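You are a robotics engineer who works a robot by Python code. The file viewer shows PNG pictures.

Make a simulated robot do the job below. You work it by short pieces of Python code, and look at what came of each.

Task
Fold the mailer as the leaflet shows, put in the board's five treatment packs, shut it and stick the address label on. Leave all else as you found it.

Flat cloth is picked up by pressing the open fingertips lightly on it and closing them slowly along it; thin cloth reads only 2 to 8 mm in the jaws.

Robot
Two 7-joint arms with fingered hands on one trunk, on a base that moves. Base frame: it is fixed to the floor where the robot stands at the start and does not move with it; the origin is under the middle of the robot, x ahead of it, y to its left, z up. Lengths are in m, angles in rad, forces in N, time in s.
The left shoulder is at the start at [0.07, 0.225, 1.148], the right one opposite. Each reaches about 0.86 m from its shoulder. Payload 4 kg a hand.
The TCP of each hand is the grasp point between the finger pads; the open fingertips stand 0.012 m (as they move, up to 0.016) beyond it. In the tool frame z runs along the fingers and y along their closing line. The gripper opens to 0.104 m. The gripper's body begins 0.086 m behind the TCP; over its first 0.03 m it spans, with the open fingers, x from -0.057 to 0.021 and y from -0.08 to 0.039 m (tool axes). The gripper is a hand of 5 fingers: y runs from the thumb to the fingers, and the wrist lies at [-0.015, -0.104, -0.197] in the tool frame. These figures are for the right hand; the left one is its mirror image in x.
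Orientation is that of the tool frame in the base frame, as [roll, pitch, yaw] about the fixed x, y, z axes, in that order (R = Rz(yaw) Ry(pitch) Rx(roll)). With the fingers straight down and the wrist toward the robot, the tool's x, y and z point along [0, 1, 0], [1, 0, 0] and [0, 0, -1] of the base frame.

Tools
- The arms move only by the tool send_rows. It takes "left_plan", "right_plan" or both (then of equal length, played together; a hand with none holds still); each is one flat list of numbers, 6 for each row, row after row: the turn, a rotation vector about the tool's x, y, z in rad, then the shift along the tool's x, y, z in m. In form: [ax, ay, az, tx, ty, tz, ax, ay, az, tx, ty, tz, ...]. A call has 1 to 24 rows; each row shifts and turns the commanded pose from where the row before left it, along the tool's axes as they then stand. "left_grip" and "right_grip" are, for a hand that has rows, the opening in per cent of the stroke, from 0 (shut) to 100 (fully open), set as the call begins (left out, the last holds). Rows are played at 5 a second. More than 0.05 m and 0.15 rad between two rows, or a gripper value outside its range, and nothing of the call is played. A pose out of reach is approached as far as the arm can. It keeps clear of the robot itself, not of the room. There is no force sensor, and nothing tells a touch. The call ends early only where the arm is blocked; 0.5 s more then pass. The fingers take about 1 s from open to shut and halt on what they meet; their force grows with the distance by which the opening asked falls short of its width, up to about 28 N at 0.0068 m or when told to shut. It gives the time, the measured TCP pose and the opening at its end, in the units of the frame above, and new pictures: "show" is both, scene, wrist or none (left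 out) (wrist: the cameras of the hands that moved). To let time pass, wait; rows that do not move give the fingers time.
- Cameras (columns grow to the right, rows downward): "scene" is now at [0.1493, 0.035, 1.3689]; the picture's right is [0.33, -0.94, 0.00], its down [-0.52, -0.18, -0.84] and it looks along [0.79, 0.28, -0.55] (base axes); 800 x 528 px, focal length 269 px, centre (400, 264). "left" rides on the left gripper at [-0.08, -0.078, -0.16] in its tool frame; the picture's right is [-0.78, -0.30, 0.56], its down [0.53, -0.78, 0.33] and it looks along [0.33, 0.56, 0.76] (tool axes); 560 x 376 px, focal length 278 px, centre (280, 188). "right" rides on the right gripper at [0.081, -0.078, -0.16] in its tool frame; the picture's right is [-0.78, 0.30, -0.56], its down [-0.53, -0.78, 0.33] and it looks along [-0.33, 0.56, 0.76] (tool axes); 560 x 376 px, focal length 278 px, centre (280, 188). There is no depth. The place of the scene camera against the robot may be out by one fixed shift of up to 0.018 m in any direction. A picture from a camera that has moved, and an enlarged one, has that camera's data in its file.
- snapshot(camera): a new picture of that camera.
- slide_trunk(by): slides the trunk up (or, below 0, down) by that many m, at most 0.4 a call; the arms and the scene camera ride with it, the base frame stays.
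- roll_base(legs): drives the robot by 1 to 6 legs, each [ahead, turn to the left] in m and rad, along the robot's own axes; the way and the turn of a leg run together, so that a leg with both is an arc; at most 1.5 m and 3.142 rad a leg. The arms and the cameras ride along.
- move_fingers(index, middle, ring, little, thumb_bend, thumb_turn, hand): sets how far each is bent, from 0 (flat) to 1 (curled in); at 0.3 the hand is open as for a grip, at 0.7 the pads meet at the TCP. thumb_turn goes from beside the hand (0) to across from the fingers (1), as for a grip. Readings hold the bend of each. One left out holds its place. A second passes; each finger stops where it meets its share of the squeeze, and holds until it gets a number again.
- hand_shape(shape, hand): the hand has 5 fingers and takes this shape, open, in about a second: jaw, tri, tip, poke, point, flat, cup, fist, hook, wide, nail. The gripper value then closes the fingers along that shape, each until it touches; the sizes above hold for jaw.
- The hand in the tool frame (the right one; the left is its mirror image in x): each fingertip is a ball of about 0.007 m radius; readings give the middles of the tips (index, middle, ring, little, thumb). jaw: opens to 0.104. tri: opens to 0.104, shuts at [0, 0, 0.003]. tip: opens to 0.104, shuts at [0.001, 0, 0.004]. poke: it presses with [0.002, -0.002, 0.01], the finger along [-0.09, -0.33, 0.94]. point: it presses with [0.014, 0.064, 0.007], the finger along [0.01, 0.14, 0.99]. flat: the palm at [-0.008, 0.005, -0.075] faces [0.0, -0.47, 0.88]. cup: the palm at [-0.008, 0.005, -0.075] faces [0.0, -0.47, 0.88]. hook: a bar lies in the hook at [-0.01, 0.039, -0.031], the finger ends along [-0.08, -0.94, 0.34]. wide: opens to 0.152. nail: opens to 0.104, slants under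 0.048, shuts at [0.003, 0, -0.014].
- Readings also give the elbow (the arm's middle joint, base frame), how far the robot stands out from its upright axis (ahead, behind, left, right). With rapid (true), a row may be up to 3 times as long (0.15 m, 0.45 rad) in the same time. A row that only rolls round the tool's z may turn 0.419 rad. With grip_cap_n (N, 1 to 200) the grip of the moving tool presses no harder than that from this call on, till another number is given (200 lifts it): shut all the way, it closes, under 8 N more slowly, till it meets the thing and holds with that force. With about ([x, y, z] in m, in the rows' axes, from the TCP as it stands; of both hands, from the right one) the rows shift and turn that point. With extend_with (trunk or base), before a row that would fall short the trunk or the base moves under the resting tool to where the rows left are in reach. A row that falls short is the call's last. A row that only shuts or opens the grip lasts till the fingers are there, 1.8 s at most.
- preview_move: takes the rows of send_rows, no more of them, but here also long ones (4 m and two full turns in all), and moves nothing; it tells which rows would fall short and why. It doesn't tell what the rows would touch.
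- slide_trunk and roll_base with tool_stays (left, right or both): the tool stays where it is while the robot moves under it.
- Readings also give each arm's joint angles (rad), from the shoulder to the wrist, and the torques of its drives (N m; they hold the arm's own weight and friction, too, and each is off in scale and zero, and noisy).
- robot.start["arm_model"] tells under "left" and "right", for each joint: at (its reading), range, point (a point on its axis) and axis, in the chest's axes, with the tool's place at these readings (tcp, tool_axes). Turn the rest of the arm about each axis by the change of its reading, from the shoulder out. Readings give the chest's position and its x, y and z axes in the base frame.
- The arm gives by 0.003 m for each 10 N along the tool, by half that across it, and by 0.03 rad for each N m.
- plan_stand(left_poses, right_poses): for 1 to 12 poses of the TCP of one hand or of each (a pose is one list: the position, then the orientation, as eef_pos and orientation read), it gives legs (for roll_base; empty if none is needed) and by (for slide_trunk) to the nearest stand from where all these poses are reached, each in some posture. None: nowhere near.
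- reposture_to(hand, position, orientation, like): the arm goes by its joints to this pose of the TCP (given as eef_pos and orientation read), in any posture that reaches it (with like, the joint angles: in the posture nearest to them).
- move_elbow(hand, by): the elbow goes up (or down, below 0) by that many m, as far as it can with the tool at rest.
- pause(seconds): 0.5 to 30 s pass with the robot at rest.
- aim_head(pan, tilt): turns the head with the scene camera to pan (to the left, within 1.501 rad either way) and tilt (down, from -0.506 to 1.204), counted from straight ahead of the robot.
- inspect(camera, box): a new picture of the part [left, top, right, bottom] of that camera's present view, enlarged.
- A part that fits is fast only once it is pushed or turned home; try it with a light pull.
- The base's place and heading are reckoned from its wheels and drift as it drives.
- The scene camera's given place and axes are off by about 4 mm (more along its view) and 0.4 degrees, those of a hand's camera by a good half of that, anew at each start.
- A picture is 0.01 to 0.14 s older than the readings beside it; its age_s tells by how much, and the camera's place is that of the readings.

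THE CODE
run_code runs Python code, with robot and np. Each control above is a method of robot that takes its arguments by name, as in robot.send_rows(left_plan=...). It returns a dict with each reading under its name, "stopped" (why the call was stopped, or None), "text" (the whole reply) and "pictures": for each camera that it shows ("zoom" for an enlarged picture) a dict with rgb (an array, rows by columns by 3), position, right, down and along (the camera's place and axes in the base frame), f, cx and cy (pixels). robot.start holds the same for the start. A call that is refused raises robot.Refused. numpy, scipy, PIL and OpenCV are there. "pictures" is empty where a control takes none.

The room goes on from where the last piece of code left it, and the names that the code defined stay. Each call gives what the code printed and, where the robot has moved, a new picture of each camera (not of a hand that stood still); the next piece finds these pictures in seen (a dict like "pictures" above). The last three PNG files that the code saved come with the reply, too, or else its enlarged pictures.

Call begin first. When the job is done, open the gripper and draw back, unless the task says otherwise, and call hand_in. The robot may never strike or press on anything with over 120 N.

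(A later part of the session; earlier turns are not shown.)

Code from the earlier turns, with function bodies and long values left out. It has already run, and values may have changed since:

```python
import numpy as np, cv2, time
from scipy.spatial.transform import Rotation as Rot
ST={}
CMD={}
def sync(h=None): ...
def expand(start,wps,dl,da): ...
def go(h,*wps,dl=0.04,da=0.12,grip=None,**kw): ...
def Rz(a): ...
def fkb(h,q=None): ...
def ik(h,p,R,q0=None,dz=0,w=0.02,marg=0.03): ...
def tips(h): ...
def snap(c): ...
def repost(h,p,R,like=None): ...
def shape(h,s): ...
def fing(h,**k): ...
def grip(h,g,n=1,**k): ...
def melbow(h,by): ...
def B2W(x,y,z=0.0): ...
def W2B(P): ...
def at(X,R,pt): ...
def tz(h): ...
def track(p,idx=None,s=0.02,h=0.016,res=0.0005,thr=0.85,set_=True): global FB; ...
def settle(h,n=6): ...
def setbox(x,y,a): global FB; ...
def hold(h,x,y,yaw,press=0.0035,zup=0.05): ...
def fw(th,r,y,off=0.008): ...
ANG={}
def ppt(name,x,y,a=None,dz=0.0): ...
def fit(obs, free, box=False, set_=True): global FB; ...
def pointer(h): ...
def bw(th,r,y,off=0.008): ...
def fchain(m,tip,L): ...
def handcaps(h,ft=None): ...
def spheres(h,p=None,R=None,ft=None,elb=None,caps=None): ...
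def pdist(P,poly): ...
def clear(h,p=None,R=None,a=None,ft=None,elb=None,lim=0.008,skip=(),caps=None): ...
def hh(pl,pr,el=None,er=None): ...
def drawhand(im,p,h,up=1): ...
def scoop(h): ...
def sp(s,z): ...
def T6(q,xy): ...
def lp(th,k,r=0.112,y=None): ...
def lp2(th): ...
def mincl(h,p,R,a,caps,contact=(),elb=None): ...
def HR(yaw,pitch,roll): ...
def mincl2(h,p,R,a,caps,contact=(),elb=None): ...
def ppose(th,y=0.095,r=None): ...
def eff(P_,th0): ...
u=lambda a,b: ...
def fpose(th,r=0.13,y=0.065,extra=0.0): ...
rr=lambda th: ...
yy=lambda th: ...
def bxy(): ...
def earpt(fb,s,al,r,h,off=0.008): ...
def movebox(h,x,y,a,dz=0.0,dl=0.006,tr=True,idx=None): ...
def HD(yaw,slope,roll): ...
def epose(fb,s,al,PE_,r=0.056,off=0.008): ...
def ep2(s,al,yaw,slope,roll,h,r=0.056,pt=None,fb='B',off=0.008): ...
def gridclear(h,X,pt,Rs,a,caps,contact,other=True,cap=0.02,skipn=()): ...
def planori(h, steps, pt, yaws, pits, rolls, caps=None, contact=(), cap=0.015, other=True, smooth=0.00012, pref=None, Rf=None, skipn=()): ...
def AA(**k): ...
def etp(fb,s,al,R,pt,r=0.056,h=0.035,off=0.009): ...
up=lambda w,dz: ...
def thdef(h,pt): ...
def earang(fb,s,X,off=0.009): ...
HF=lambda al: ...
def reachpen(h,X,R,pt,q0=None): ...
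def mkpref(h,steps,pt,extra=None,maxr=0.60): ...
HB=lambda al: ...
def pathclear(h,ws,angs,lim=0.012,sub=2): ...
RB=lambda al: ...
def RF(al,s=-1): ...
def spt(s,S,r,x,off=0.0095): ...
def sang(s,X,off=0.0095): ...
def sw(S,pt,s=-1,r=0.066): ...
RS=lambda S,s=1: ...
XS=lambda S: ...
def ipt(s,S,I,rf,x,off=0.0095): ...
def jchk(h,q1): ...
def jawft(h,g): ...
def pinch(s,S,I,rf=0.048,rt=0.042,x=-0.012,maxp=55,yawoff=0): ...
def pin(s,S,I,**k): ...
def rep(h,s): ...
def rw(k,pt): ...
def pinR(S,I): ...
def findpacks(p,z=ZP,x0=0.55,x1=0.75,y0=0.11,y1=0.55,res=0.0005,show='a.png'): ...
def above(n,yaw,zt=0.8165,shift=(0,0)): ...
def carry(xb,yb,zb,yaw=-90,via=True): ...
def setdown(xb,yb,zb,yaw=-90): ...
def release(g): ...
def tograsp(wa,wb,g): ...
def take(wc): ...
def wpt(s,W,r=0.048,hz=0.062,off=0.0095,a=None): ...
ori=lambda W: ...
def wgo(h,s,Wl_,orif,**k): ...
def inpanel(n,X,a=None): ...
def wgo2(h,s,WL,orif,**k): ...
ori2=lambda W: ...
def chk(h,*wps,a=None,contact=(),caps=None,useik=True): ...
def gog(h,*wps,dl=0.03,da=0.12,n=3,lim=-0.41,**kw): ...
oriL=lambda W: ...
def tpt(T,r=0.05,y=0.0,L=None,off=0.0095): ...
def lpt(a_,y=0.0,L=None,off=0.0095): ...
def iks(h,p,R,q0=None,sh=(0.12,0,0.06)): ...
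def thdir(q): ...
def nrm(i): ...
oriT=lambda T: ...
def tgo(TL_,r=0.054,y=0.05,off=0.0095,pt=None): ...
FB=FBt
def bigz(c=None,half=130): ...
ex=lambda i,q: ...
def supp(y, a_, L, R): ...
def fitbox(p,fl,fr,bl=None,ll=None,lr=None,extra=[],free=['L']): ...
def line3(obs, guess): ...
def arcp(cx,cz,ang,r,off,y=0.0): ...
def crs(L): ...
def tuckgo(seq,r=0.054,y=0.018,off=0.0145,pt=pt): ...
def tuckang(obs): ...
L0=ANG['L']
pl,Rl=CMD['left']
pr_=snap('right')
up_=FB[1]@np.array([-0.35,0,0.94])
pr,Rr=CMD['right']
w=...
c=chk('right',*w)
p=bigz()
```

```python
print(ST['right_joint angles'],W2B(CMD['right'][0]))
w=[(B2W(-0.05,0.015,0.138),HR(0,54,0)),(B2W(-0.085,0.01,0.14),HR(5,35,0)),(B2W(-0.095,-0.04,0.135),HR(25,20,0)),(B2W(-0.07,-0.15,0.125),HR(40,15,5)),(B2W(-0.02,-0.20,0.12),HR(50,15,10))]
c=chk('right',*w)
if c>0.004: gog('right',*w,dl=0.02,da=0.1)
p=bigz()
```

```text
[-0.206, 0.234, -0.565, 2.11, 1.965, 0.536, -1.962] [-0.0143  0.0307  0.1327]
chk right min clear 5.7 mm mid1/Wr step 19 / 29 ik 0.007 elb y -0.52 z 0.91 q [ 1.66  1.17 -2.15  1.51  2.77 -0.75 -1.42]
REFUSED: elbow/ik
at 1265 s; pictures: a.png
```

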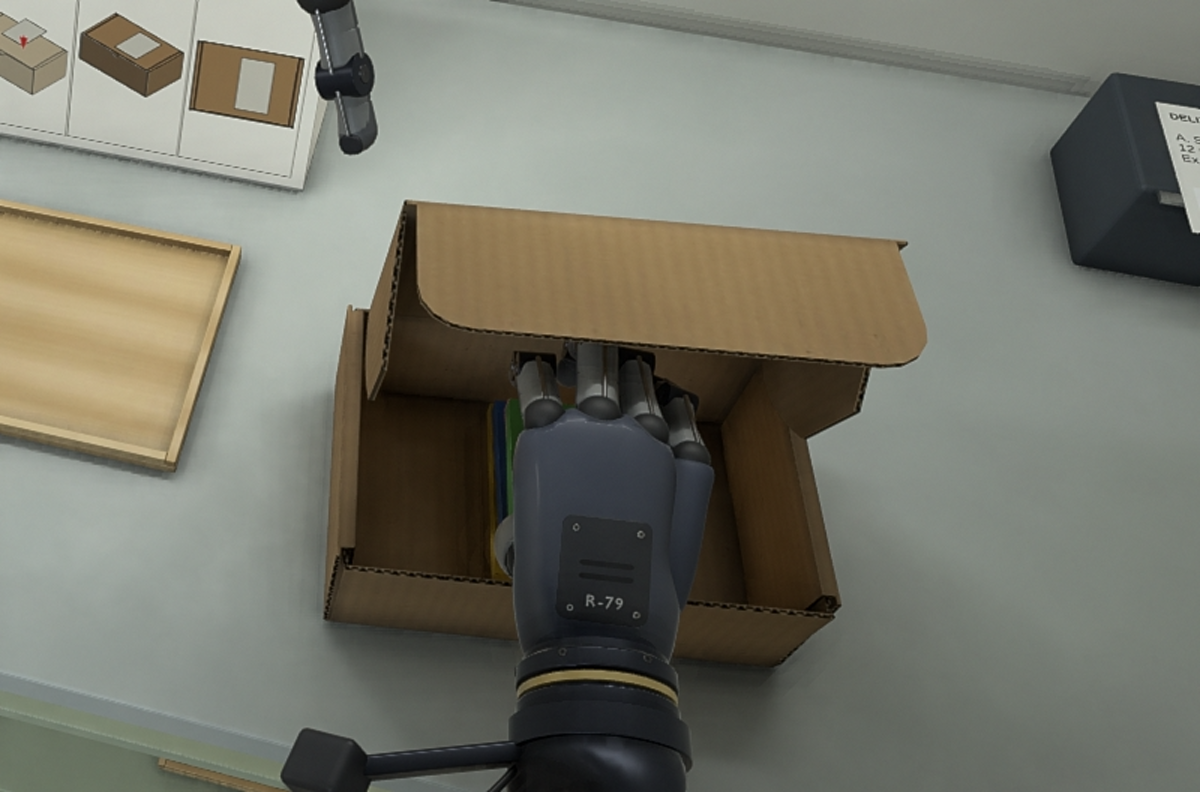

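```python
def qpath(h,*wps,dl=0.02,da=0.1):
    q=ST[h+'_joint angles'];out=[]
    for p_,R_ in expand(CMD[h],wps,dl,da):
        q,e1,e2,pts=ik(h,p_,R_,q);out.append(np.r_[q,pts[3][1],e1*1000])
    return np.array(out)
w=[(B2W(-0.05,0.015,0.138),HR(0,56,0)),(B2W(-0.08,-0.01,0.14),HR(12,54,0)),(B2W(-0.085,-0.05,0.135),HR(30,50,0)),(B2W(-0.085,-0.10,0.13),HR(40,35,0)),(B2W(-0.07,-0.16,0.125),HR(40,20,5)),(B2W(-0.02,-0.21,0.12),HR(45,15,10))]
print(np.round(qpath('right',*w),2));c=chk('right',*w)
```

```text
[[-0.25  0.28 -0.55  2.16  1.98  0.52 -1.95 -0.28  0.  ]
 [-0.3   0.32 -0.53  2.21  1.97  0.51 -1.93 -0.29  0.  ]
 [-0.32  0.42 -0.51  2.25  2.05  0.47 -1.91 -0.33  0.  ]
 [-0.34  0.52 -0.47  2.28  2.11  0.42 -1.88 -0.36  0.  ]
 [-0.37  0.61 -0.43  2.3   2.15  0.35 -1.83 -0.38  0.  ]
 [-0.36  0.7  -0.38  2.29  2.21  0.27 -1.78 -0.41  0.  ]
 [-0.36  0.78 -0.33  2.27  2.25  0.18 -1.73 -0.43  0.  ]
 [-0.37  0.83 -0.28  2.24  2.29  0.06 -1.68 -0.44  0.  ]
 [-0.37  0.88 -0.22  2.2   2.32 -0.06 -1.65 -0.45  0.  ]
 [-0.33  1.01 -0.25  2.2   2.37 -0.06 -1.6  -0.48  0.  ]
 [-0.28  1.13 -0.29  2.18  2.4  -0.07 -1.54 -0.5   0.  ]
 [-0.21  1.23 -0.34  2.16  2.43 -0.11 -1.49 -0.51  0.01]
 [-0.1   1.31 -0.42  2.13  2.42 -0.16 -1.41 -0.52  0.01]
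 [ 0.05  1.37 -0.55  2.09  2.35 -0.2  -1.27 -0.52  0.02]
 [ 0.18  1.4  -0.64  2.05  2.22 -0.28 -1.09 -0.52  0.02]
 [ 0.27  1.4  -0.69  2.    2.12 -0.37 -0.95 -0.52  0.01]
 [ 0.34  1.38 -0.71  1.95  2.05 -0.49 -0.85 -0.52  0.01]
 [ 0.4   1.32 -0.7   1.86  2.06 -0.61 -0.88 -0.52  0.  ]
 [ 0.46  1.27 -0.7   1.76  2.06 -0.73 -0.9  -0.51  0.  ]
 [ 0.53  1.21 -0.71  1.65  2.06 -0.85 -0.92 -0.5   0.  ]
 [ 0.61  1.15 -0.72  1.54  2.05 -0.97 -0.94 -0.5   0.  ]]
chk right min clear 6.8 mm mid1/T step 0 / 29 ik 0.000 elb y -0.52 z 0.91 q [ 0.58  1.14 -0.69  1.54  2.03 -0.98 -0.93]
REFUSED: elbow/ik
at 1265 s; pictures: none, as the robot has not moved
```

```python
w=[(B2W(-0.05,0.015,0.138),HR(0,56,0)),(B2W(-0.09,0.0,0.145),HR(5,55,0))]
c=chk('right',*w)
if c>0.004: gog('right',*w,dl=0.02,da=0.1)
tgt=(B2W(-0.10,-0.13,0.14),HR(35,20,0))
q1,e1,e2,pts=ik('right',*tgt,[0.0,0.3,0.0,2.2,0.8,-1.0,-0.4]);print(np.round(q1,2),e1,pts[3])
jchk('right',q1)
q0=np.array(ST['right_joint angles']);print([np.round(fkb('right',q0+(q1-q0)*t)[2][3][1],2) for t in np.linspace(0,1,6)])
```

```text
chk right min clear 6.8 mm mid1/T step 0 / 8 ik 0.000 elb y -0.34 z 0.91 q [-0.42  0.47 -0.47  2.33  2.01  0.45 -1.87]
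right at [ 0.4926 -0.0894  0.9494] err mm [-1.8  0.9  0.2] elb [ 0.04 -0.34  0.95] [-0.431, 0.475, -0.476, 2.342, 2.009, 0.456, -1.878]
[-0.15  0.55  0.28  2.24  1.19 -1.25 -0.52] 1.2450648804484602e-05 [ 0.1204 -0.3762  0.9464]
joint path clear (np.float64(-0.0023142565228437117), 'lit3/T') tcp range [ 0.4928 -0.2204  0.9442] [ 0.5122 -0.0758  1.0132]
[np.float64(-0.34), np.float64(-0.35), np.float64(-0.36), np.float64(-0.36), np.float64(-0.37), np.float64(-0.38)]
at 1267 s; pictures: scene, right
```

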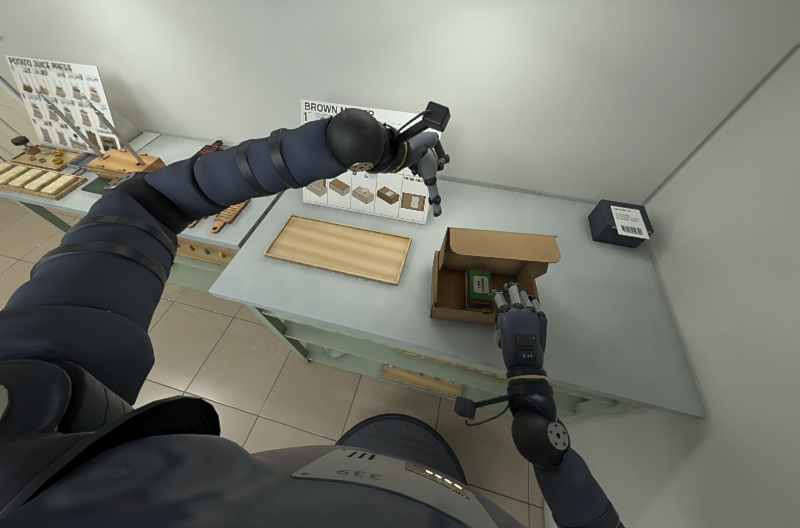

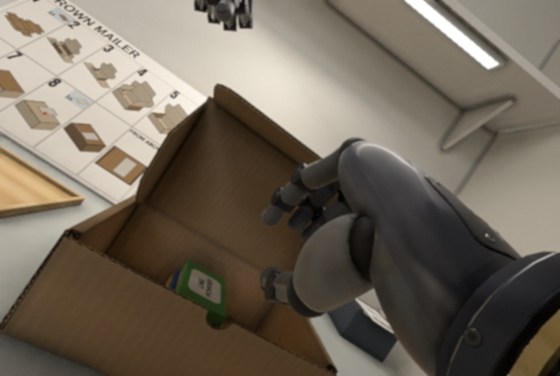

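```python
melbow('right',-0.03);sync('right')
w=[(B2W(-0.09,-0.08,0.13),HR(-8,55,0)),(B2W(-0.085,-0.19,0.11),HR(-18,55,0))]
print(np.round(qpath('right',*w)[::3],2));c=chk('right',*w)
if c>0.004:
    gog('right',*w,dl=0.02,da=0.1,lim=-0.40)
    tgt=(B2W(-0.06,-0.21,0.13),HR(25,20,0))
    q1,e1,e2,pts=ik('right',*tgt,[0.1,0.2,0.3,2.1,0.8,-1.0,-0.4]);print(np.round(q1,2),e1,pts[3])
    jchk('right',q1)
    q0=np.array(ST['right_joint angles']);print([np.round(fkb('right',q0+(q1-q0)*t)[2][3][1],2) for t in np.linspace(0,1,6)])
```

```text
right elbow [ 0.0125 -0.3075  0.941 ] [-0.49, 0.356, -0.387, 2.339, 2.112, 0.333, -2.042] {'right hand out of reach, approached as far as the arm can': 'row 1'}
[[-0.52  0.33 -0.34  2.34  2.08  0.32 -2.02 -0.3   0.  ]
 [-0.57  0.24 -0.21  2.31  2.    0.28 -1.94 -0.27  0.  ]
 [-0.57  0.2  -0.07  2.27  1.98  0.25 -1.87 -0.26  0.  ]
 [-0.55  0.19  0.05  2.21  1.98  0.22 -1.81 -0.26  0.  ]]
chk right min clear 29.7 mm th2/Sr step 9 / 17 ik 0.000 elb y -0.30 z 0.94 q [-0.54  0.18  0.09  2.18  1.98  0.21 -1.79]
right at [ 0.5246 -0.2783  0.9134] err mm [-1.4 -0.6 -0.8] elb [-0.   -0.28  0.94] [-0.543, 0.232, 0.061, 2.185, 1.937, 0.257, -1.712]
[-0.02  0.46  0.39  2.04  1.11 -1.32 -0.6 ] 8.200521163214777e-06 [ 0.1552 -0.354   0.9323]
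joint path clear (np.float64(0.018794375710201518), 'idx3/Wr') tcp range [ 0.5255 -0.294   0.9133] [ 0.5711 -0.2168  0.9707]
[np.float64(-0.28), np.float64(-0.29), np.float64(-0.31), np.float64(-0.32), np.float64(-0.34), np.float64(-0.35)]
at 1272 s; pictures: scene, right
```

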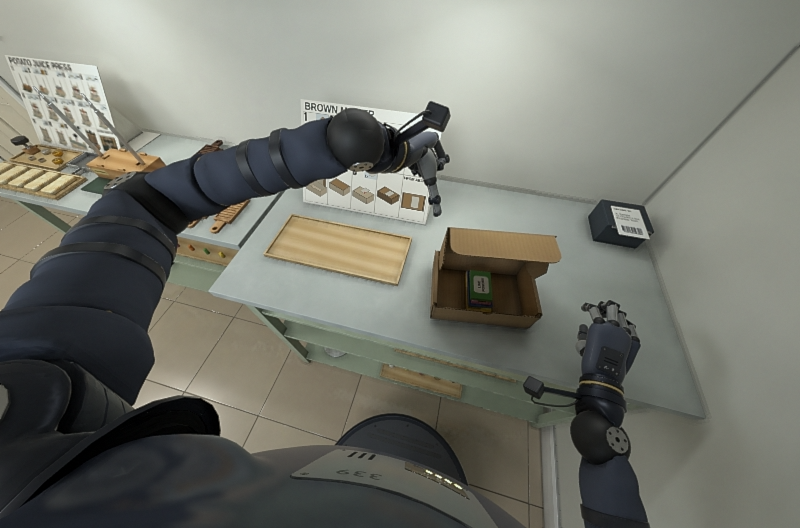

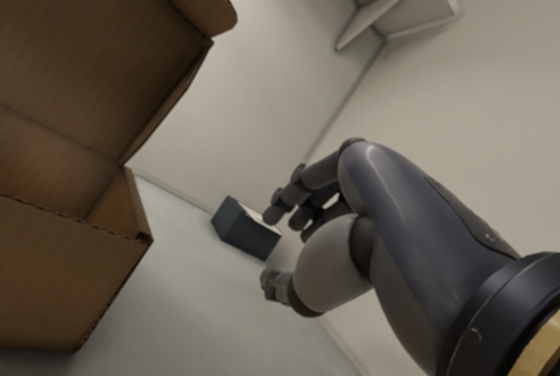

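```python
repost('right',*tgt,like=q1);print(ST['right_joint angles'])
shape('right','jaw');grip('right',0,n=3,quiet=True);settle('right');print(ST['right_fingertips'])
p=bigz(B2W(0,0,0.09),half=85)
```

```text
right at [ 0.5537 -0.2939  0.9334] err mm [ 0.1  0.1 -0.8] rot [ 0.005 -0.001  0.002] elbow [ 0.1469 -0.3713  0.9389]
[-0.049, 0.515, 0.365, 2.033, 1.147, -1.26, -0.574]
[[0.0084, 0.0064, 0.0037], [-0.0111, 0.0012, 0.0021], [-0.0278, 0.0033, 0.0011], [-0.042, 0.0057, -0.012], [-0.0005, 0.0045, 0.0003]]
at 1285 s; pictures: scene, right, a.png
```

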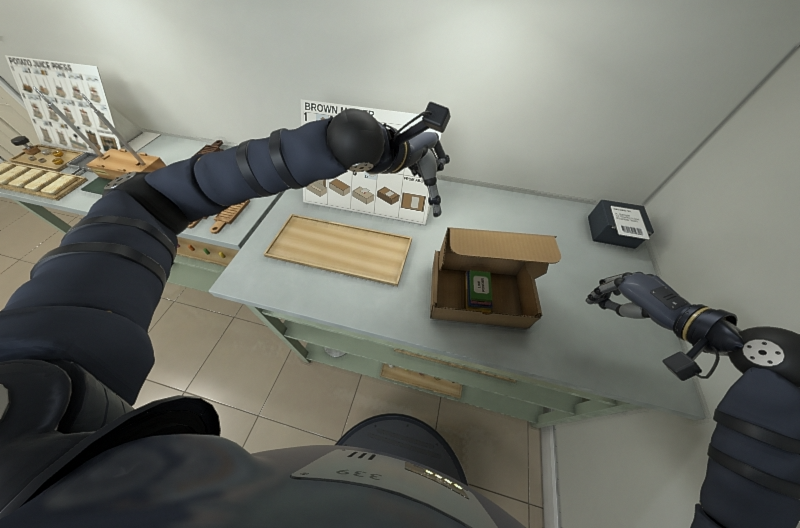

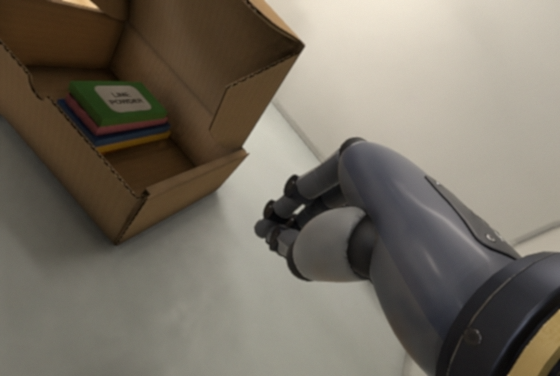

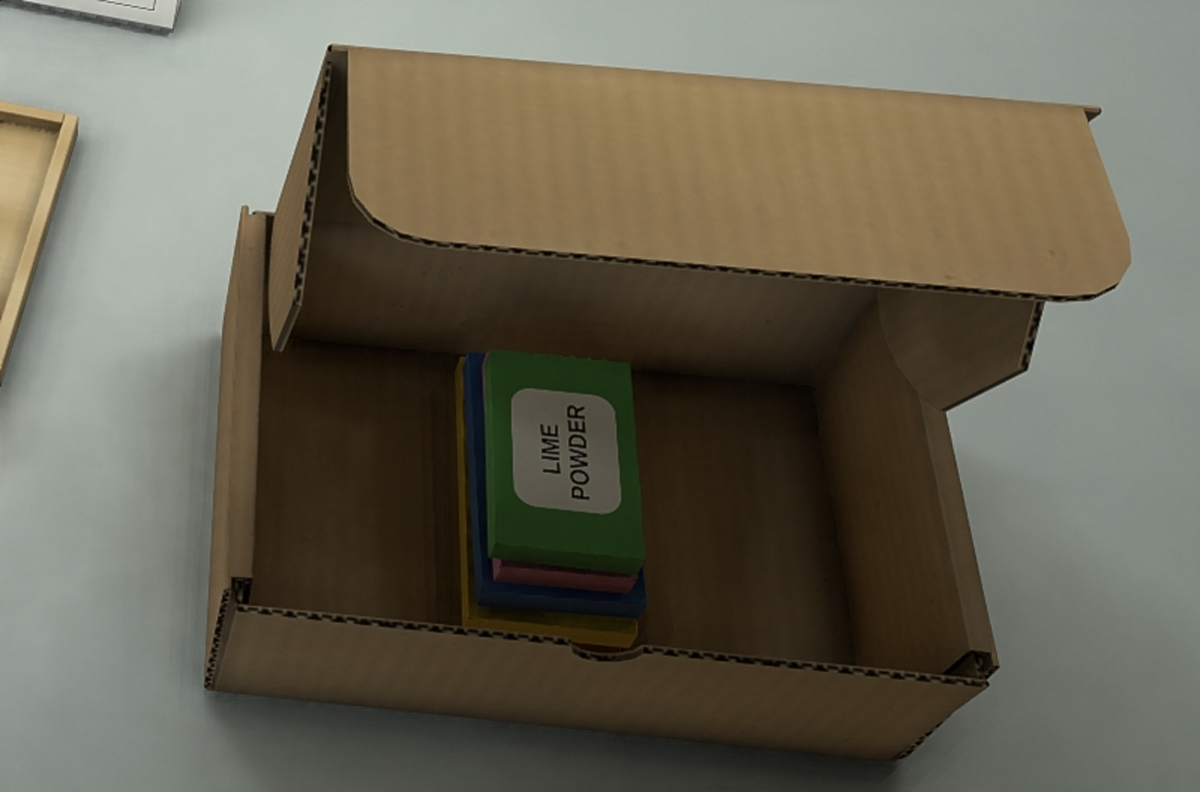

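```python
pr_=snap('right')
o=[(p,'F',-151,114,*u(232,606)),(p,'F',-151,-114,*u(988,684)),(p,'base',-76,116,*u(207,688)),(p,'base',-76,-116,*u(899,759)),(p,'L',302,106,*u(330,46)),(p,'L',302,-106,*u(1101,110)),(p,'B',151,114,*u(254,211)),(p,'Wr',269,-173,*u(1027,369)),(p,'Wl',216,173,*u(277,351)),
   (pr_,'F',-151,-114,140,199),(pr_,'base',-76,-116,116,243),(pr_,'L',302,-106,305,47),(pr_,'Wr',269,-173,226,89),(pr_,'Wr',216,-173,210,131)]
fit(o,['F','L','Wl','Wr'],box=True)
fS=np.array(ST['right_fingertips']);cS=handcaps('right')
for o_ in [(90,30,0),(90,30,8),(90,20,5),(90,40,5)]:
    R_=HR(*o_);p_=B2W(0.095,-0.012,0.048);q,e1,e2,pts=ik('right',p_,R_)
    print(o_,np.round(q,2),round(e1,3),np.round(pts[3],2),round(np.linalg.norm(pts[5]-pts[1]),3),clear('right',p_,R_,lim=0.012,elb=pts[3]),clear('right',p_,R_,a=AA(L=70,T=104),lim=0.012,skip=('B',)))
```

```text
{'F': 84.4, 'L': 24.3, 'Wl': 87.0, 'Wr': 95.5} box [ 0.5856 -0.0778] 8.31 res mm [3.  2.5 1.9 0.7 1.5 2.9 2.8 1.6 0.6 5.1 3.5 5.6 0.4 1.4]
(90, 30, 0) [ 0.96  0.09  0.05  0.4   1.13 -1.71 -1.86] 0.0 [ 0.43 -0.23  1.05] 0.635 {'idx1/B': 5, 'idx2/B': 0, 'idx3/B': 1, 'then/B': -4, 'th1/B': -6, 'th2/B': 0, 'idx1/L': 2, 'idx2/L': 0, 'idx3/L': 6, 'then/L': -7, 'th1/L': -6, 'fore/T': 12} {'idx1/L': 5, 'idx2/L': 0, 'idx3/L': 6, 'then/L': -4, 'th1/L': -6}
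(90, 30, 8) [ 1.11  0.08  0.05  0.13  1.06 -1.71 -1.9 ] 0.009 [ 0.45 -0.23  1.1 ] 0.641 {'idx1/B': 8, 'idx2/B': 2, 'idx3/B': 2, 'then/B': 2, 'th1/B': -2, 'th2/B': 1, 'idx1/L': 7, 'idx2/L': 3, 'idx3/L': 7, 'then/L': 0, 'th1/L': 0, 'fore/T': 10} {'idx1/L': 8, 'idx2/L': 3, 'idx3/L': 7, 'then/L': 2, 'th1/L': 0}
(90, 20, 5) [ 1.01  0.07 -0.05  0.42  1.04 -1.71 -1.75] 0.0 [ 0.43 -0.22  1.07] 0.634 {'idx1/B': 6, 'idx2/B': 1, 'idx3/B': 2, 'then/B': 5, 'th1/B': -2, 'th2/B': 0, 'idx1/L': 5, 'idx2/L': 2, 'idx3/L': 8, 'then/L': 0, 'th1/L': -2, 'fore/L': 1, 'fore/T': -3, 'fore/Wr': 4} {'idx1/L': 6, 'idx2/L': 2, 'idx3/L': 8, 'then/L': 5, 'th1/L': -2}
(90, 40, 5) [ 1.06  0.11  0.06  0.13  1.23 -1.73 -1.97] 0.013 [ 0.44 -0.24  1.08] 0.641 {'idx1/B': 7, 'idx2/B': 1, 'idx3/B': 2, 'then/B': -6, 'th1/B': -2, 'th2/B': 0, 'idx1/L': 5, 'idx2/L': 2, 'idx3/L': 6, 'then/L': -6, 'th1/L': 0} {'idx1/L': 7, 'idx2/L': 2, 'idx3/L': 6, 'then/L': -6, 'th1/L': 0}
at 1285 s; pictures: none, as the robot has not moved
```

```python
for o_ in [(75,25,5),(70,20,0),(65,15,0),(60,10,0),(50,5,5),(30,0,15)]:
    R_=HR(*o_);p_=B2W(0.103,-0.085,0.042);q,e1,e2,pts=ik('right',p_,R_)
    print(o_,np.round(q,2),round(e1,3),np.round(pts[3],2),round(np.linalg.norm(pts[5]-pts[1]),3),clear('right',p_,R_,lim=0.014,elb=pts[3]))
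```

```text
(75, 25, 5) [ 0.92  0.2   0.05  0.49  1.14 -1.64 -1.69] 0.0 [ 0.41 -0.26  1.04] 0.631 {'idx1/B': 12, 'idx2/B': 12, 'idx3/B': 12, 'then/B': 0, 'th1/B': -2, 'th2/B': 5, 'idx1/L': 12, 'idx2/L': 12, 'then/L': 5, 'th1/L': 4, 'then/EBr': 1, 'th1/EBr': -2, 'then/Wr': 6, 'th1/Wr': 7, 'then/Sr': 0, 'th1/Sr': 0, 'then/Ir': 6, 'th1/Ir': 4}
(70, 20, 0) [ 0.73  0.22 -0.03  0.9   1.18 -1.53 -1.48] 0.0 [ 0.37 -0.27  1.  ] 0.594 {'idx1/B': 12, 'idx2/B': 12, 'idx3/B': 14, 'then/B': -4, 'th1/B': -9, 'th2/B': 4, 'idx1/L': 12, 'idx2/L': 12, 'then/L': -4, 'th1/L': -4, 'then/EBr': -3, 'th1/EBr': -8, 'then/Wr': -3, 'th1/Wr': -1, 'then/Sr': -4, 'th1/Sr': -6, 'then/Ir': 0, 'th1/Ir': -2}
(65, 15, 0) [ 0.68  0.24 -0.08  1.03  1.12 -1.47 -1.32] 0.0 [ 0.36 -0.28  0.99] 0.577 {'idx1/B': 14, 'then/B': -1, 'th1/B': -9, 'th2/B': 3, 'idx1/L': 14, 'then/L': -9, 'th1/L': -9, 'then/EBr': 0, 'th1/EBr': -3, 'then/Wr': -7, 'th1/Wr': -6, 'then/Sr': -1, 'th1/Sr': -2, 'then/Ir': 0, 'th1/Ir': -3}
(60, 10, 0) [ 0.65  0.25 -0.13  1.13  1.03 -1.43 -1.16] 0.0 [ 0.35 -0.28  0.98] 0.563 {'then/B': 1, 'th1/B': -8, 'th2/B': 3, 'then/L': -10, 'th1/L': -9, 'then/EBr': 4, 'th1/EBr': 2, 'then/Wr': -9, 'th1/Wr': -7, 'then/Sr': 3, 'th1/Sr': 4, 'then/Ir': 2, 'th1/Ir': 0}
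(50, 5, 5) [ 0.66  0.24 -0.15  1.15  0.93 -1.42 -0.93] 0.0 [ 0.36 -0.27  0.98] 0.558 {'then/B': 5, 'th1/B': -6, 'th2/B': 3, 'then/L': -6, 'th1/L': -6, 'cam/T': -6, 'cama/T': 10, 'then/EBr': 8, 'th1/EBr': 7, 'then/Wr': -5, 'th1/Wr': -2, 'cam/Wr': 5, 'then/Sr': 9, 'th1/Sr': 10, 'then/Ir': 7, 'th1/Ir': 5}
(30, 0, 15) [ 0.64  0.22 -0.12  1.19  0.81 -1.4  -0.53] 0.0 [ 0.35 -0.27  0.98] 0.553 {'then/B': 8, 'th1/B': -2, 'th2/B': 4, 'then/L': -1, 'th1/L': -2, 'cam/L': -8, 'cama/L': 5, 'cam/T': -12, 'cama/T': 6, 'then/EBr': 12, 'th1/EBr': 12, 'then/Wr': 1, 'th1/Wr': 4, 'cam/Wr': 2, 'cama/Wr': 12, 'then/Sr': 13, 'then/Ir': 11, 'th1/Ir': 11}
at 1285 s; pictures: none, as the robot has not moved
```

```python
fing('right',index=1,middle=1,ring=1,little=1,thumb_bend=0.0);settle('right')
ptR=np.array(ST['right_fingertips'][4]);print(ptR)
Xp=B2W(0.097,-0.08,0.052);steps=[(Xp,ANG)]
ex=lambda i,q: 0.02*(1-thdir(q)@(FB[1]@np.array([-1,0,0])))
wp=planori('right',steps,ptR,range(-45,46,10),range(-30,31,10),range(0,76,10),contact=('B',),pref=mkpref('right',steps,ptR,ex,maxr=0.605),cap=0.02)
print(np.round(FB[1].T@wp[0][1]@[0,-0.55,0.83],2),clear('right',*wp[0],lim=0.03))
```

```text
[-0.0131 -0.0751 -0.0065]
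[-25. -20.  10.] 17.3 th1/L [ 0.87  0.05 -0.17  0.83  0.18 -1.35  0.46] [ 0.41 -0.21  1.03]
[-0.66  0.47 -0.58] {'th1/B': 17, 'th2/B': 11, 'th1/L': 17, 'th2/L': 19, 'th1/EBr': 29, 'th1/Wr': 26, 'th2/Wr': 28}
at 1289 s; pictures: scene, right
```

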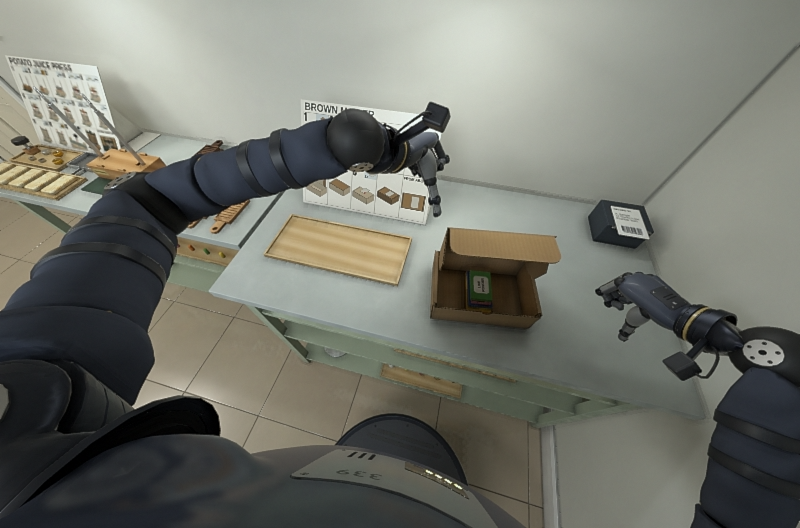

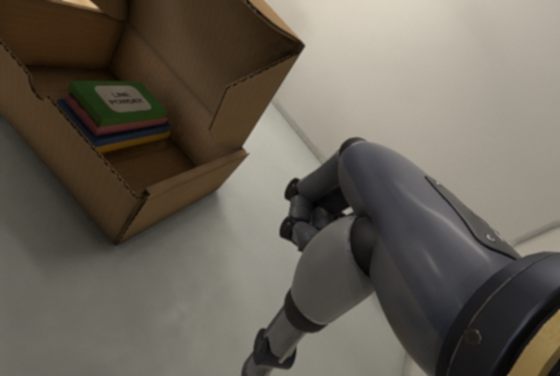

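```python
Rb=HR(-22,-16,22);w3=at(Xp,Rb,ptR)
w=[at(B2W(0.02,-0.20,0.09),HR(-10,0,20),ptR),at(B2W(0.10,-0.15,0.06),Rb,ptR),w3]
print(clear('right',*w3,lim=0.03,elb=ik('right',*w3)[3][3]))
c=chk('right',*w)
if c>0.008:
    gog('right',*w,dl=0.025)
    d=FB[1]@np.array([-1,0.08,0.0])
    go('right',(w3[0]+d*0.05,Rb),dl=0.005)
    print(np.round(W2B(tips('right')[4])*1000))
p=bigz(B2W(-0.02,0,0.09),half=100)
```

```text
{'th1/B': 14, 'th2/B': 11, 'th1/L': 14, 'th2/L': 17, 'fore/L': -6, 'fore/T': -12, 'th1/EBr': 25, 'th2/EBr': 28, 'th1/Wr': 21, 'th2/Wr': 24, 'fore/Wr': -3, 'th1/Sr': 29, 'th1/Ir': 27, 'th2/Ir': 29}
chk right min clear -9.2 mm fore/T step 28 / 29 ik 0.000 elb y -0.37 z 0.94 q [ 0.77  0.08 -0.09  0.98  0.32 -1.28  0.43]
at 1289 s; pictures: a.png
```

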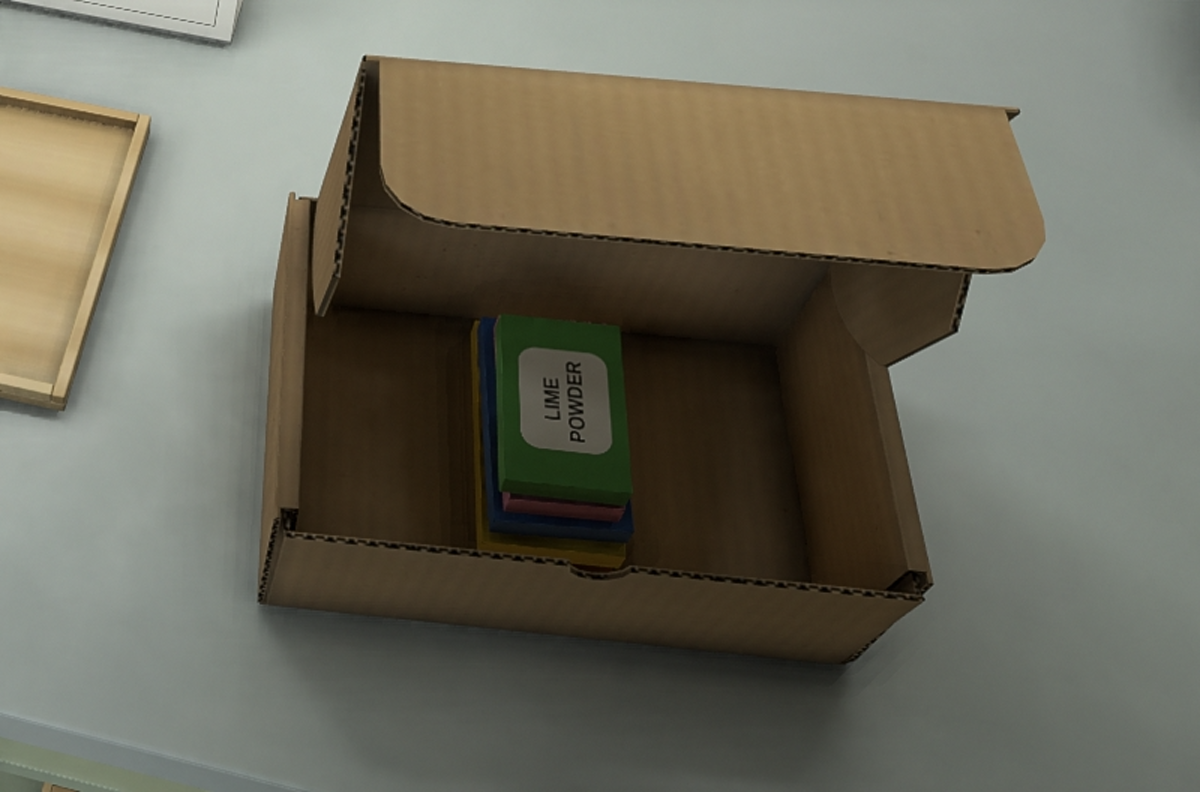

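```python
Xp=B2W(0.097,-0.088,0.052)
for o_ in [(-20,-10,50),(-15,-15,45),(-25,-15,55),(-10,-5,50),(-20,-20,60),(-5,-10,35)]:
    w3=at(Xp,HR(*o_),ptR);q,e1,e2,pts=ik('right',*w3)
    print(o_,np.round(FB[1].T@thdir(o_),2),np.round(q,2),round(e1,3),np.round(pts[3],2),round(np.linalg.norm(pts[5]-pts[1]),3),clear('right',*w3,lim=0.025,elb=pts[3]))
```

```text
(-20, -10, 50) [-0.38  0.81 -0.43] [ 0.63  0.09  0.18  1.04  0.71 -1.11  0.23] 0.0 [ 0.35 -0.23  0.97] 0.575 {'th1/B': 9, 'th2/B': 11, 'th1/L': 10, 'th2/L': 12, 'th1/EBr': 11, 'th2/EBr': 13, 'th1/Wr': 13, 'th2/Wr': 15, 'th1/Sr': 14, 'th2/Sr': 17, 'th1/Ir': 15, 'th2/Ir': 17}
(-15, -15, 45) [-0.51  0.74 -0.42] [ 0.73  0.12  0.1   0.89  0.69 -1.19  0.21] 0.0 [ 0.38 -0.24  0.99] 0.595 {'th1/B': 12, 'th2/B': 11, 'th1/L': 13, 'th2/L': 15, 'th1/EBr': 14, 'th2/EBr': 17, 'th1/Wr': 16, 'th2/Wr': 18, 'th1/Sr': 18, 'th2/Sr': 20, 'th1/Ir': 18, 'th2/Ir': 21}
(-25, -15, 55) [-0.31  0.89 -0.32] [ 0.6   0.08  0.23  1.04  0.72 -1.1   0.34] 0.0 [ 0.35 -0.23  0.97] 0.575 {'th1/B': 8, 'th2/B': 10, 'th1/L': 10, 'th2/L': 12, 'th1/EBr': 9, 'th2/EBr': 12, 'th1/Wr': 13, 'th2/Wr': 15, 'th1/Sr': 12, 'th2/Sr': 15, 'th1/Ir': 14, 'th2/Ir': 16}
(-10, -5, 50) [-0.47  0.73 -0.48] [ 0.68  0.12  0.14  0.93  0.86 -1.13  0.01] 0.0 [ 0.37 -0.24  0.98] 0.59 {'th1/B': 10, 'th2/B': 11, 'th1/L': 11, 'th2/L': 13, 'th1/EBr': 12, 'th2/EBr': 15, 'th1/Wr': 14, 'th2/Wr': 16, 'th1/Sr': 16, 'th2/Sr': 18, 'th1/Ir': 16, 'th2/Ir': 19}
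(-20, -20, 60) [-0.37  0.9  -0.2 ] [ 0.68  0.12  0.21  0.86  0.85 -1.14  0.29] 0.0 [ 0.36 -0.24  0.98] 0.598 {'th1/B': 9, 'th2/B': 11, 'th1/L': 12, 'th2/L': 15, 'th1/EBr': 10, 'th2/EBr': 13, 'th1/Wr': 15, 'th2/Wr': 18, 'th1/Sr': 13, 'th2/Sr': 16, 'th1/Ir': 15, 'th2/Ir': 18, 'rng1/table': 22, 'rng2/table': 23, 'lit1/table': 16, 'lit2/table': 17, 'palm/table': 23}
(-5, -10, 35) [-0.62  0.53 -0.57] [ 0.78  0.11  0.01  0.88  0.65 -1.22  0.04] 0.0 [ 0.39 -0.24  1.01] 0.596 {'th1/B': 14, 'th2/B': 11, 'th1/L': 14, 'th2/L': 16, 'fore/T': 20, 'th1/EBr': 18, 'th2/EBr': 20, 'th1/Wr': 17, 'th2/Wr': 19, 'th1/Sr': 22, 'th2/Sr': 24, 'th1/Ir': 21, 'th2/Ir': 24}
at 1289 s; pictures: none, as the robot has not moved
```

```python
Rb=HR(-15,-13,46);w3=at(Xp,Rb,ptR)
w=[at(B2W(0.02,-0.20,0.09),HR(-10,0,30),ptR),at(B2W(0.102,-0.15,0.058),Rb,ptR),w3]
c=chk('right',*w)
if c>0.008:
    gog('right',*w,dl=0.025)
    d=FB[1]@np.array([-1,0.05,0.0])
    go('right',(w3[0]+d*0.05,Rb),dl=0.005)
    print(np.round(W2B(tips('right')[4])*1000))
p=bigz(B2W(-0.02,0,0.09),half=100)
```

```text
chk right min clear 11.2 mm th1/B step 28 / 29 ik 0.000 elb y -0.37 z 0.94 q [ 0.71  0.13  0.09  0.92  0.74 -1.16  0.21]
right at [ 0.7687 -0.1469  0.8441] err mm [-1.  -1.1  0. ] elb [ 0.37 -0.24  0.99] [0.707, 0.136, 0.065, 0.925, 0.749, -1.154, 0.218]
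right at [ 0.7191 -0.1499  0.8438] err mm [-0.7  0.6 -0.3] rot [0.    0.    0.001] w 0.073 elb [ 0.32 -0.28  0.96]
[ 44. -90.  50.]
at 1298 s; pictures: scene, right, a.png
```

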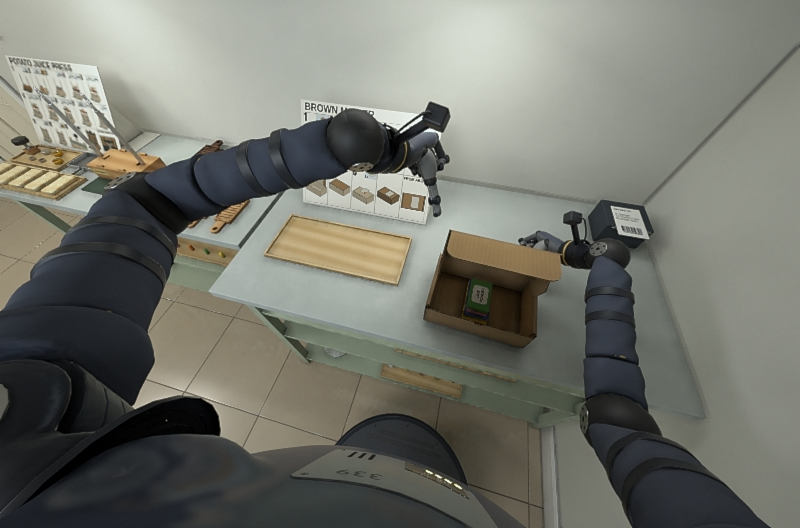

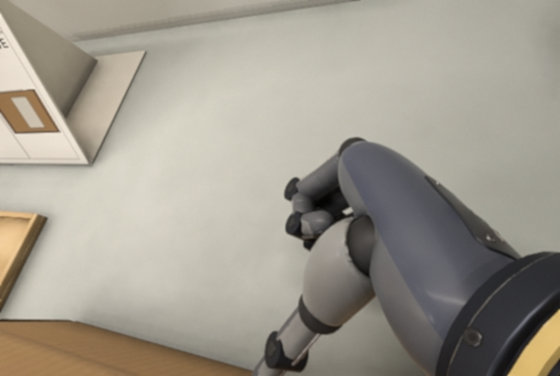

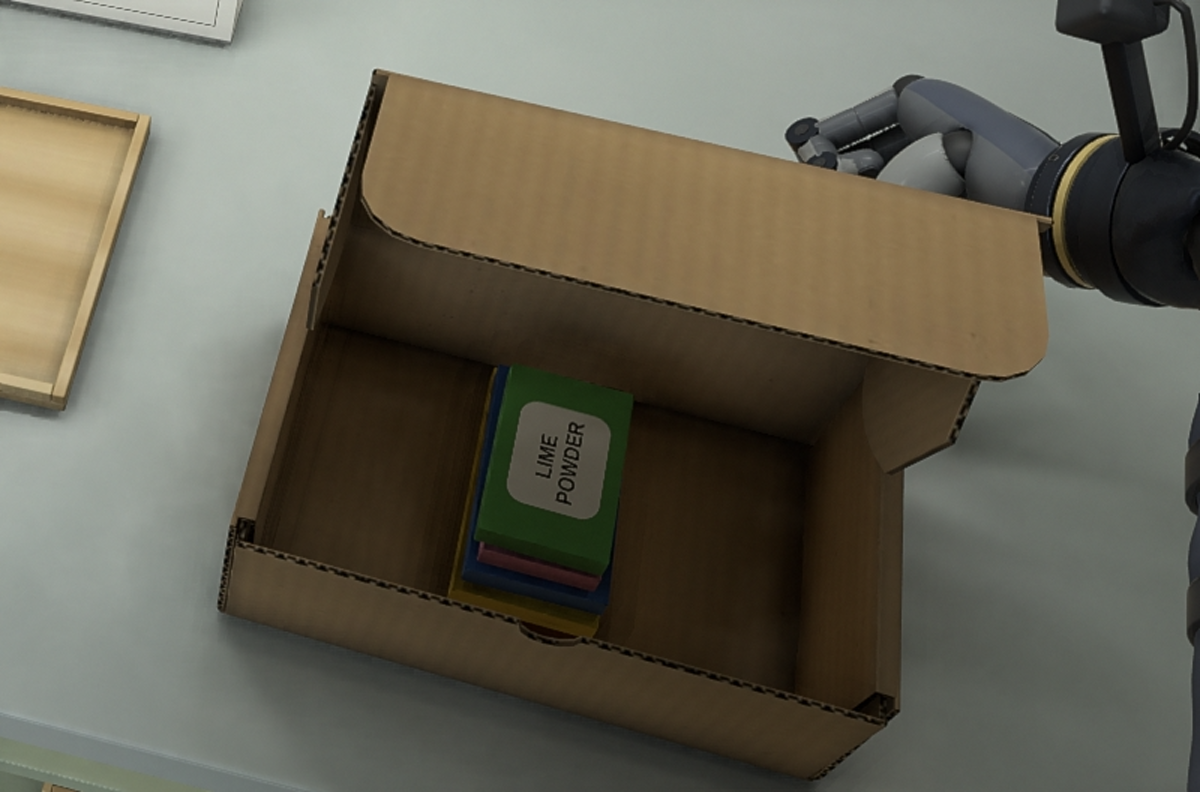

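```python
setbox(0.56,-0.07,-2)
o=[(p,'F',-151,114,*u(238,541)),(p,'F',-151,-114,*u(886,722)),(p,'base',-76,116,*u(220,611)),(p,'base',-76,-116,*u(813,779)),(p,'L',302,106,*u(375,70)),(p,'L',302,-106,*u(1052,221)),(p,'B',151,114,*u(327,216)),(p,'Wr',269,-173,*u(953,443)),(p,'Wr',216,-173,*u(891,473)),(p,'Wl',216,173,*u(309,330))]
fit(o,['F','L','Wl','Wr'],box=True)
print('thumb',np.round(W2B(tips('right')[4])*1000))
pr,Rr=CMD['right'];w=[(pr+[0.015,-0.01,0.005],Rr),(pr+[0.02,-0.10,0.05],Rr)]
c=chk('right',*w,contact=(('th2','B'),('th1','B')))
gog('right',*w,dl=0.02)
shape('right','flat');settle('right');fFl=np.array(ST['right_fingertips']);print(fFl,ST['right_bend'])
```

```text
{'F': 85.7, 'L': 22.9, 'Wl': 88.2, 'Wr': 95.4} box [ 0.5557 -0.0762] -2.48 res mm [0.9 1.  1.3 0.8 1.  1.4 2.6 0.7 0.6 0.6]
thumb [ 90. -80.  50.]
chk right min clear 14.2 mm th1/L step 0 / 11 ik 0.000 elb y -0.32 z 0.96 q [ 0.67  0.38  0.03  1.07  0.97 -1.31  0.24]
right at [ 0.7393 -0.2513  0.8937] err mm [-0.5 -0.7 -0.4] elb [ 0.35 -0.32  1.  ] [0.672, 0.38, 0.03, 1.065, 0.972, -1.306, 0.243]
[[ 0.011   0.0963 -0.0247]
 [-0.0107  0.1063 -0.0205]
 [-0.0322  0.0983 -0.024 ]
 [-0.0546  0.0766 -0.0366]
 [ 0.0396  0.0566 -0.0465]] [0.0, 0.0, 0.0, 0.0, 0.71, 0.0]
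at 1304 s; pictures: scene, right
```

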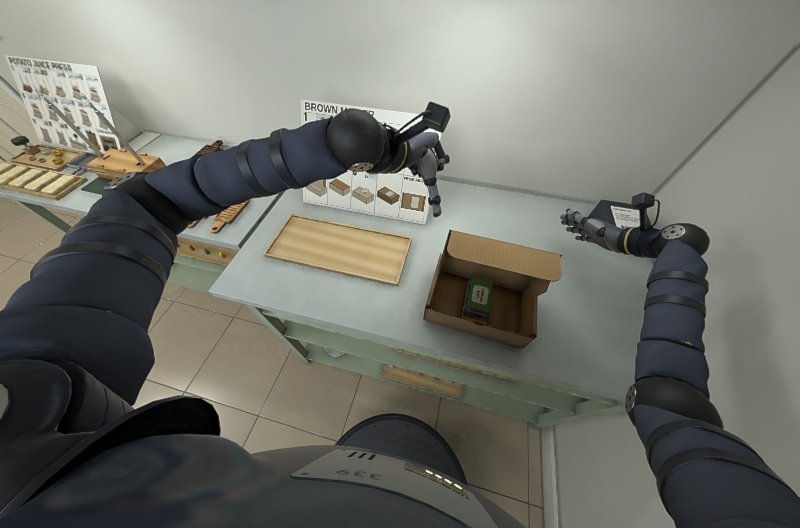

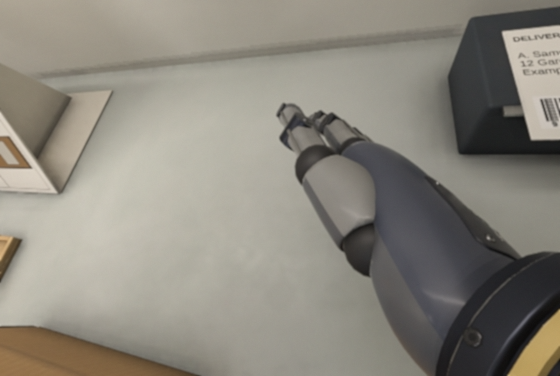

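```python
def Rflat(dip,yaw=0):
    t=np.radians(dip);A=np.array([[1,0,0],[0,0.882,0.471],[0,-0.471,0.882]]).T
    B=np.array([[0,np.sin(t),np.cos(t)],[0,np.cos(t),-np.sin(t)],[-1,0,0]]).T
    M=B@np.linalg.inv(A);return FB[1]@Rz(yaw)@Rot.from_matrix(M).as_matrix()
Rf_=Rflat(24,1.5);print(np.linalg.det(Rf_),np.round(FB[1].T@Rf_,2))
wB=at(B2W(0.0795+0.007+0.006,0.028,0.049),Rf_,fFl[1])
q,e1,e2,pts=ik('right',*wB);print(np.round(q,2),e1,np.round(pts[3],2),np.linalg.norm(pts[5]-pts[1]),clear('right',*wB,lim=0.02,elb=pts[3]))
print(np.round(W2B(fFl@Rf_.T+wB[0])*1000).tolist())
w=[(wB[0]+[0.012,-0.11,0.035],Rflat(20,-5)),(wB[0]+[0.01,-0.03,0.004],Rf_),wB]
c=chk('right',*w)
```

```text
0.9999999999999998 [[-0.01  0.45 -0.89]
 [ 0.41  0.82  0.41]
 [ 0.91 -0.36 -0.19]]
[ 0.86  0.24 -0.26  0.56  1.43 -1.98 -0.19] 3.809924682760956e-05 [ 0.4  -0.27  1.03] 0.626011695367709 {'idx2/B': 15, 'idx3/B': 6, 'mid1/B': 19, 'mid2/B': 15, 'mid3/B': 8, 'rng1/B': 17, 'rng2/B': 14, 'rng3/B': 9, 'lit1/B': 16, 'lit2/B': 13, 'lit3/B': 11, 'palm/B': 14, 'idx2/L': 15, 'idx3/L': 6, 'mid1/L': 19, 'palm/L': 15, 'then/L': 11, 'th1/L': 12, 'th2/L': 15, 'lit3/table': 18}
[[92.0, 27.0, 73.0], [92.0, 28.0, 49.0], [92.0, 11.0, 33.0], [94.0, -21.0, 23.0], [93.0, -3.0, 118.0]]
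chk right min clear 5.8 mm idx3/B step 23 / 24 ik 0.001 elb y -0.33 z 1.00 q [ 0.98  0.4  -1.02  0.56  2.13 -1.77 -0.24]
at 1304 s; pictures: none, as the robot has not moved
```

```python
b0=bxy();setbox(0.540,-0.080,-10)
Rf_=Rflat(24,0);wB=at(B2W(0.0795+0.007,0.028,0.049),Rf_,fFl[1]);ex_=FB[1][:,0].copy();ey_=FB[1][:,1].copy()
q,e1,e2,pts=ik('right',*wB);print(np.round(q,2),e1,np.round(pts[3],2),np.linalg.norm(pts[5]-pts[1]))
setbox(*b0)
w=[(wB[0]+0.05*ex_-0.10*ey_+[0,0,0.035],Rf_),(wB[0]+0.042*ex_-0.02*ey_+[0,0,0.004],Rf_),(wB[0]+0.036*ex_,Rf_)]
c=chk('right',*w)
if c>0.004:
    gog('right',*w,dl=0.025)
    go('right',wB,dl=0.004)
p=bigz(B2W(-0.02,0,0.09),half=100)
```

```text
[ 0.58  0.25 -0.01  1.02  1.39 -1.97  0.06] 4.624703866635389e-06 [ 0.34 -0.28  0.97] 0.578212023087339
chk right min clear 13.4 mm thenar/L step 23 / 24 ik 0.000 elb y -0.35 z 1.00 q [ 0.76  0.34 -0.32  0.75  1.6  -1.84 -0.05]
right at [ 0.586  -0.1317  0.8982] err mm [0.2 1.5 1. ] elb [ 0.37 -0.3   1.01] [0.756, 0.323, -0.274, 0.742, 1.566, -1.861, -0.052]
right at [ 0.5511 -0.1267  0.8974] err mm [0.8 0.3 0.2] rot [ 0.004 -0.001 -0.002] w 0.0961 elb [ 0.33 -0.32  0.98]
at 1311 s; pictures: scene, right, a.png
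```

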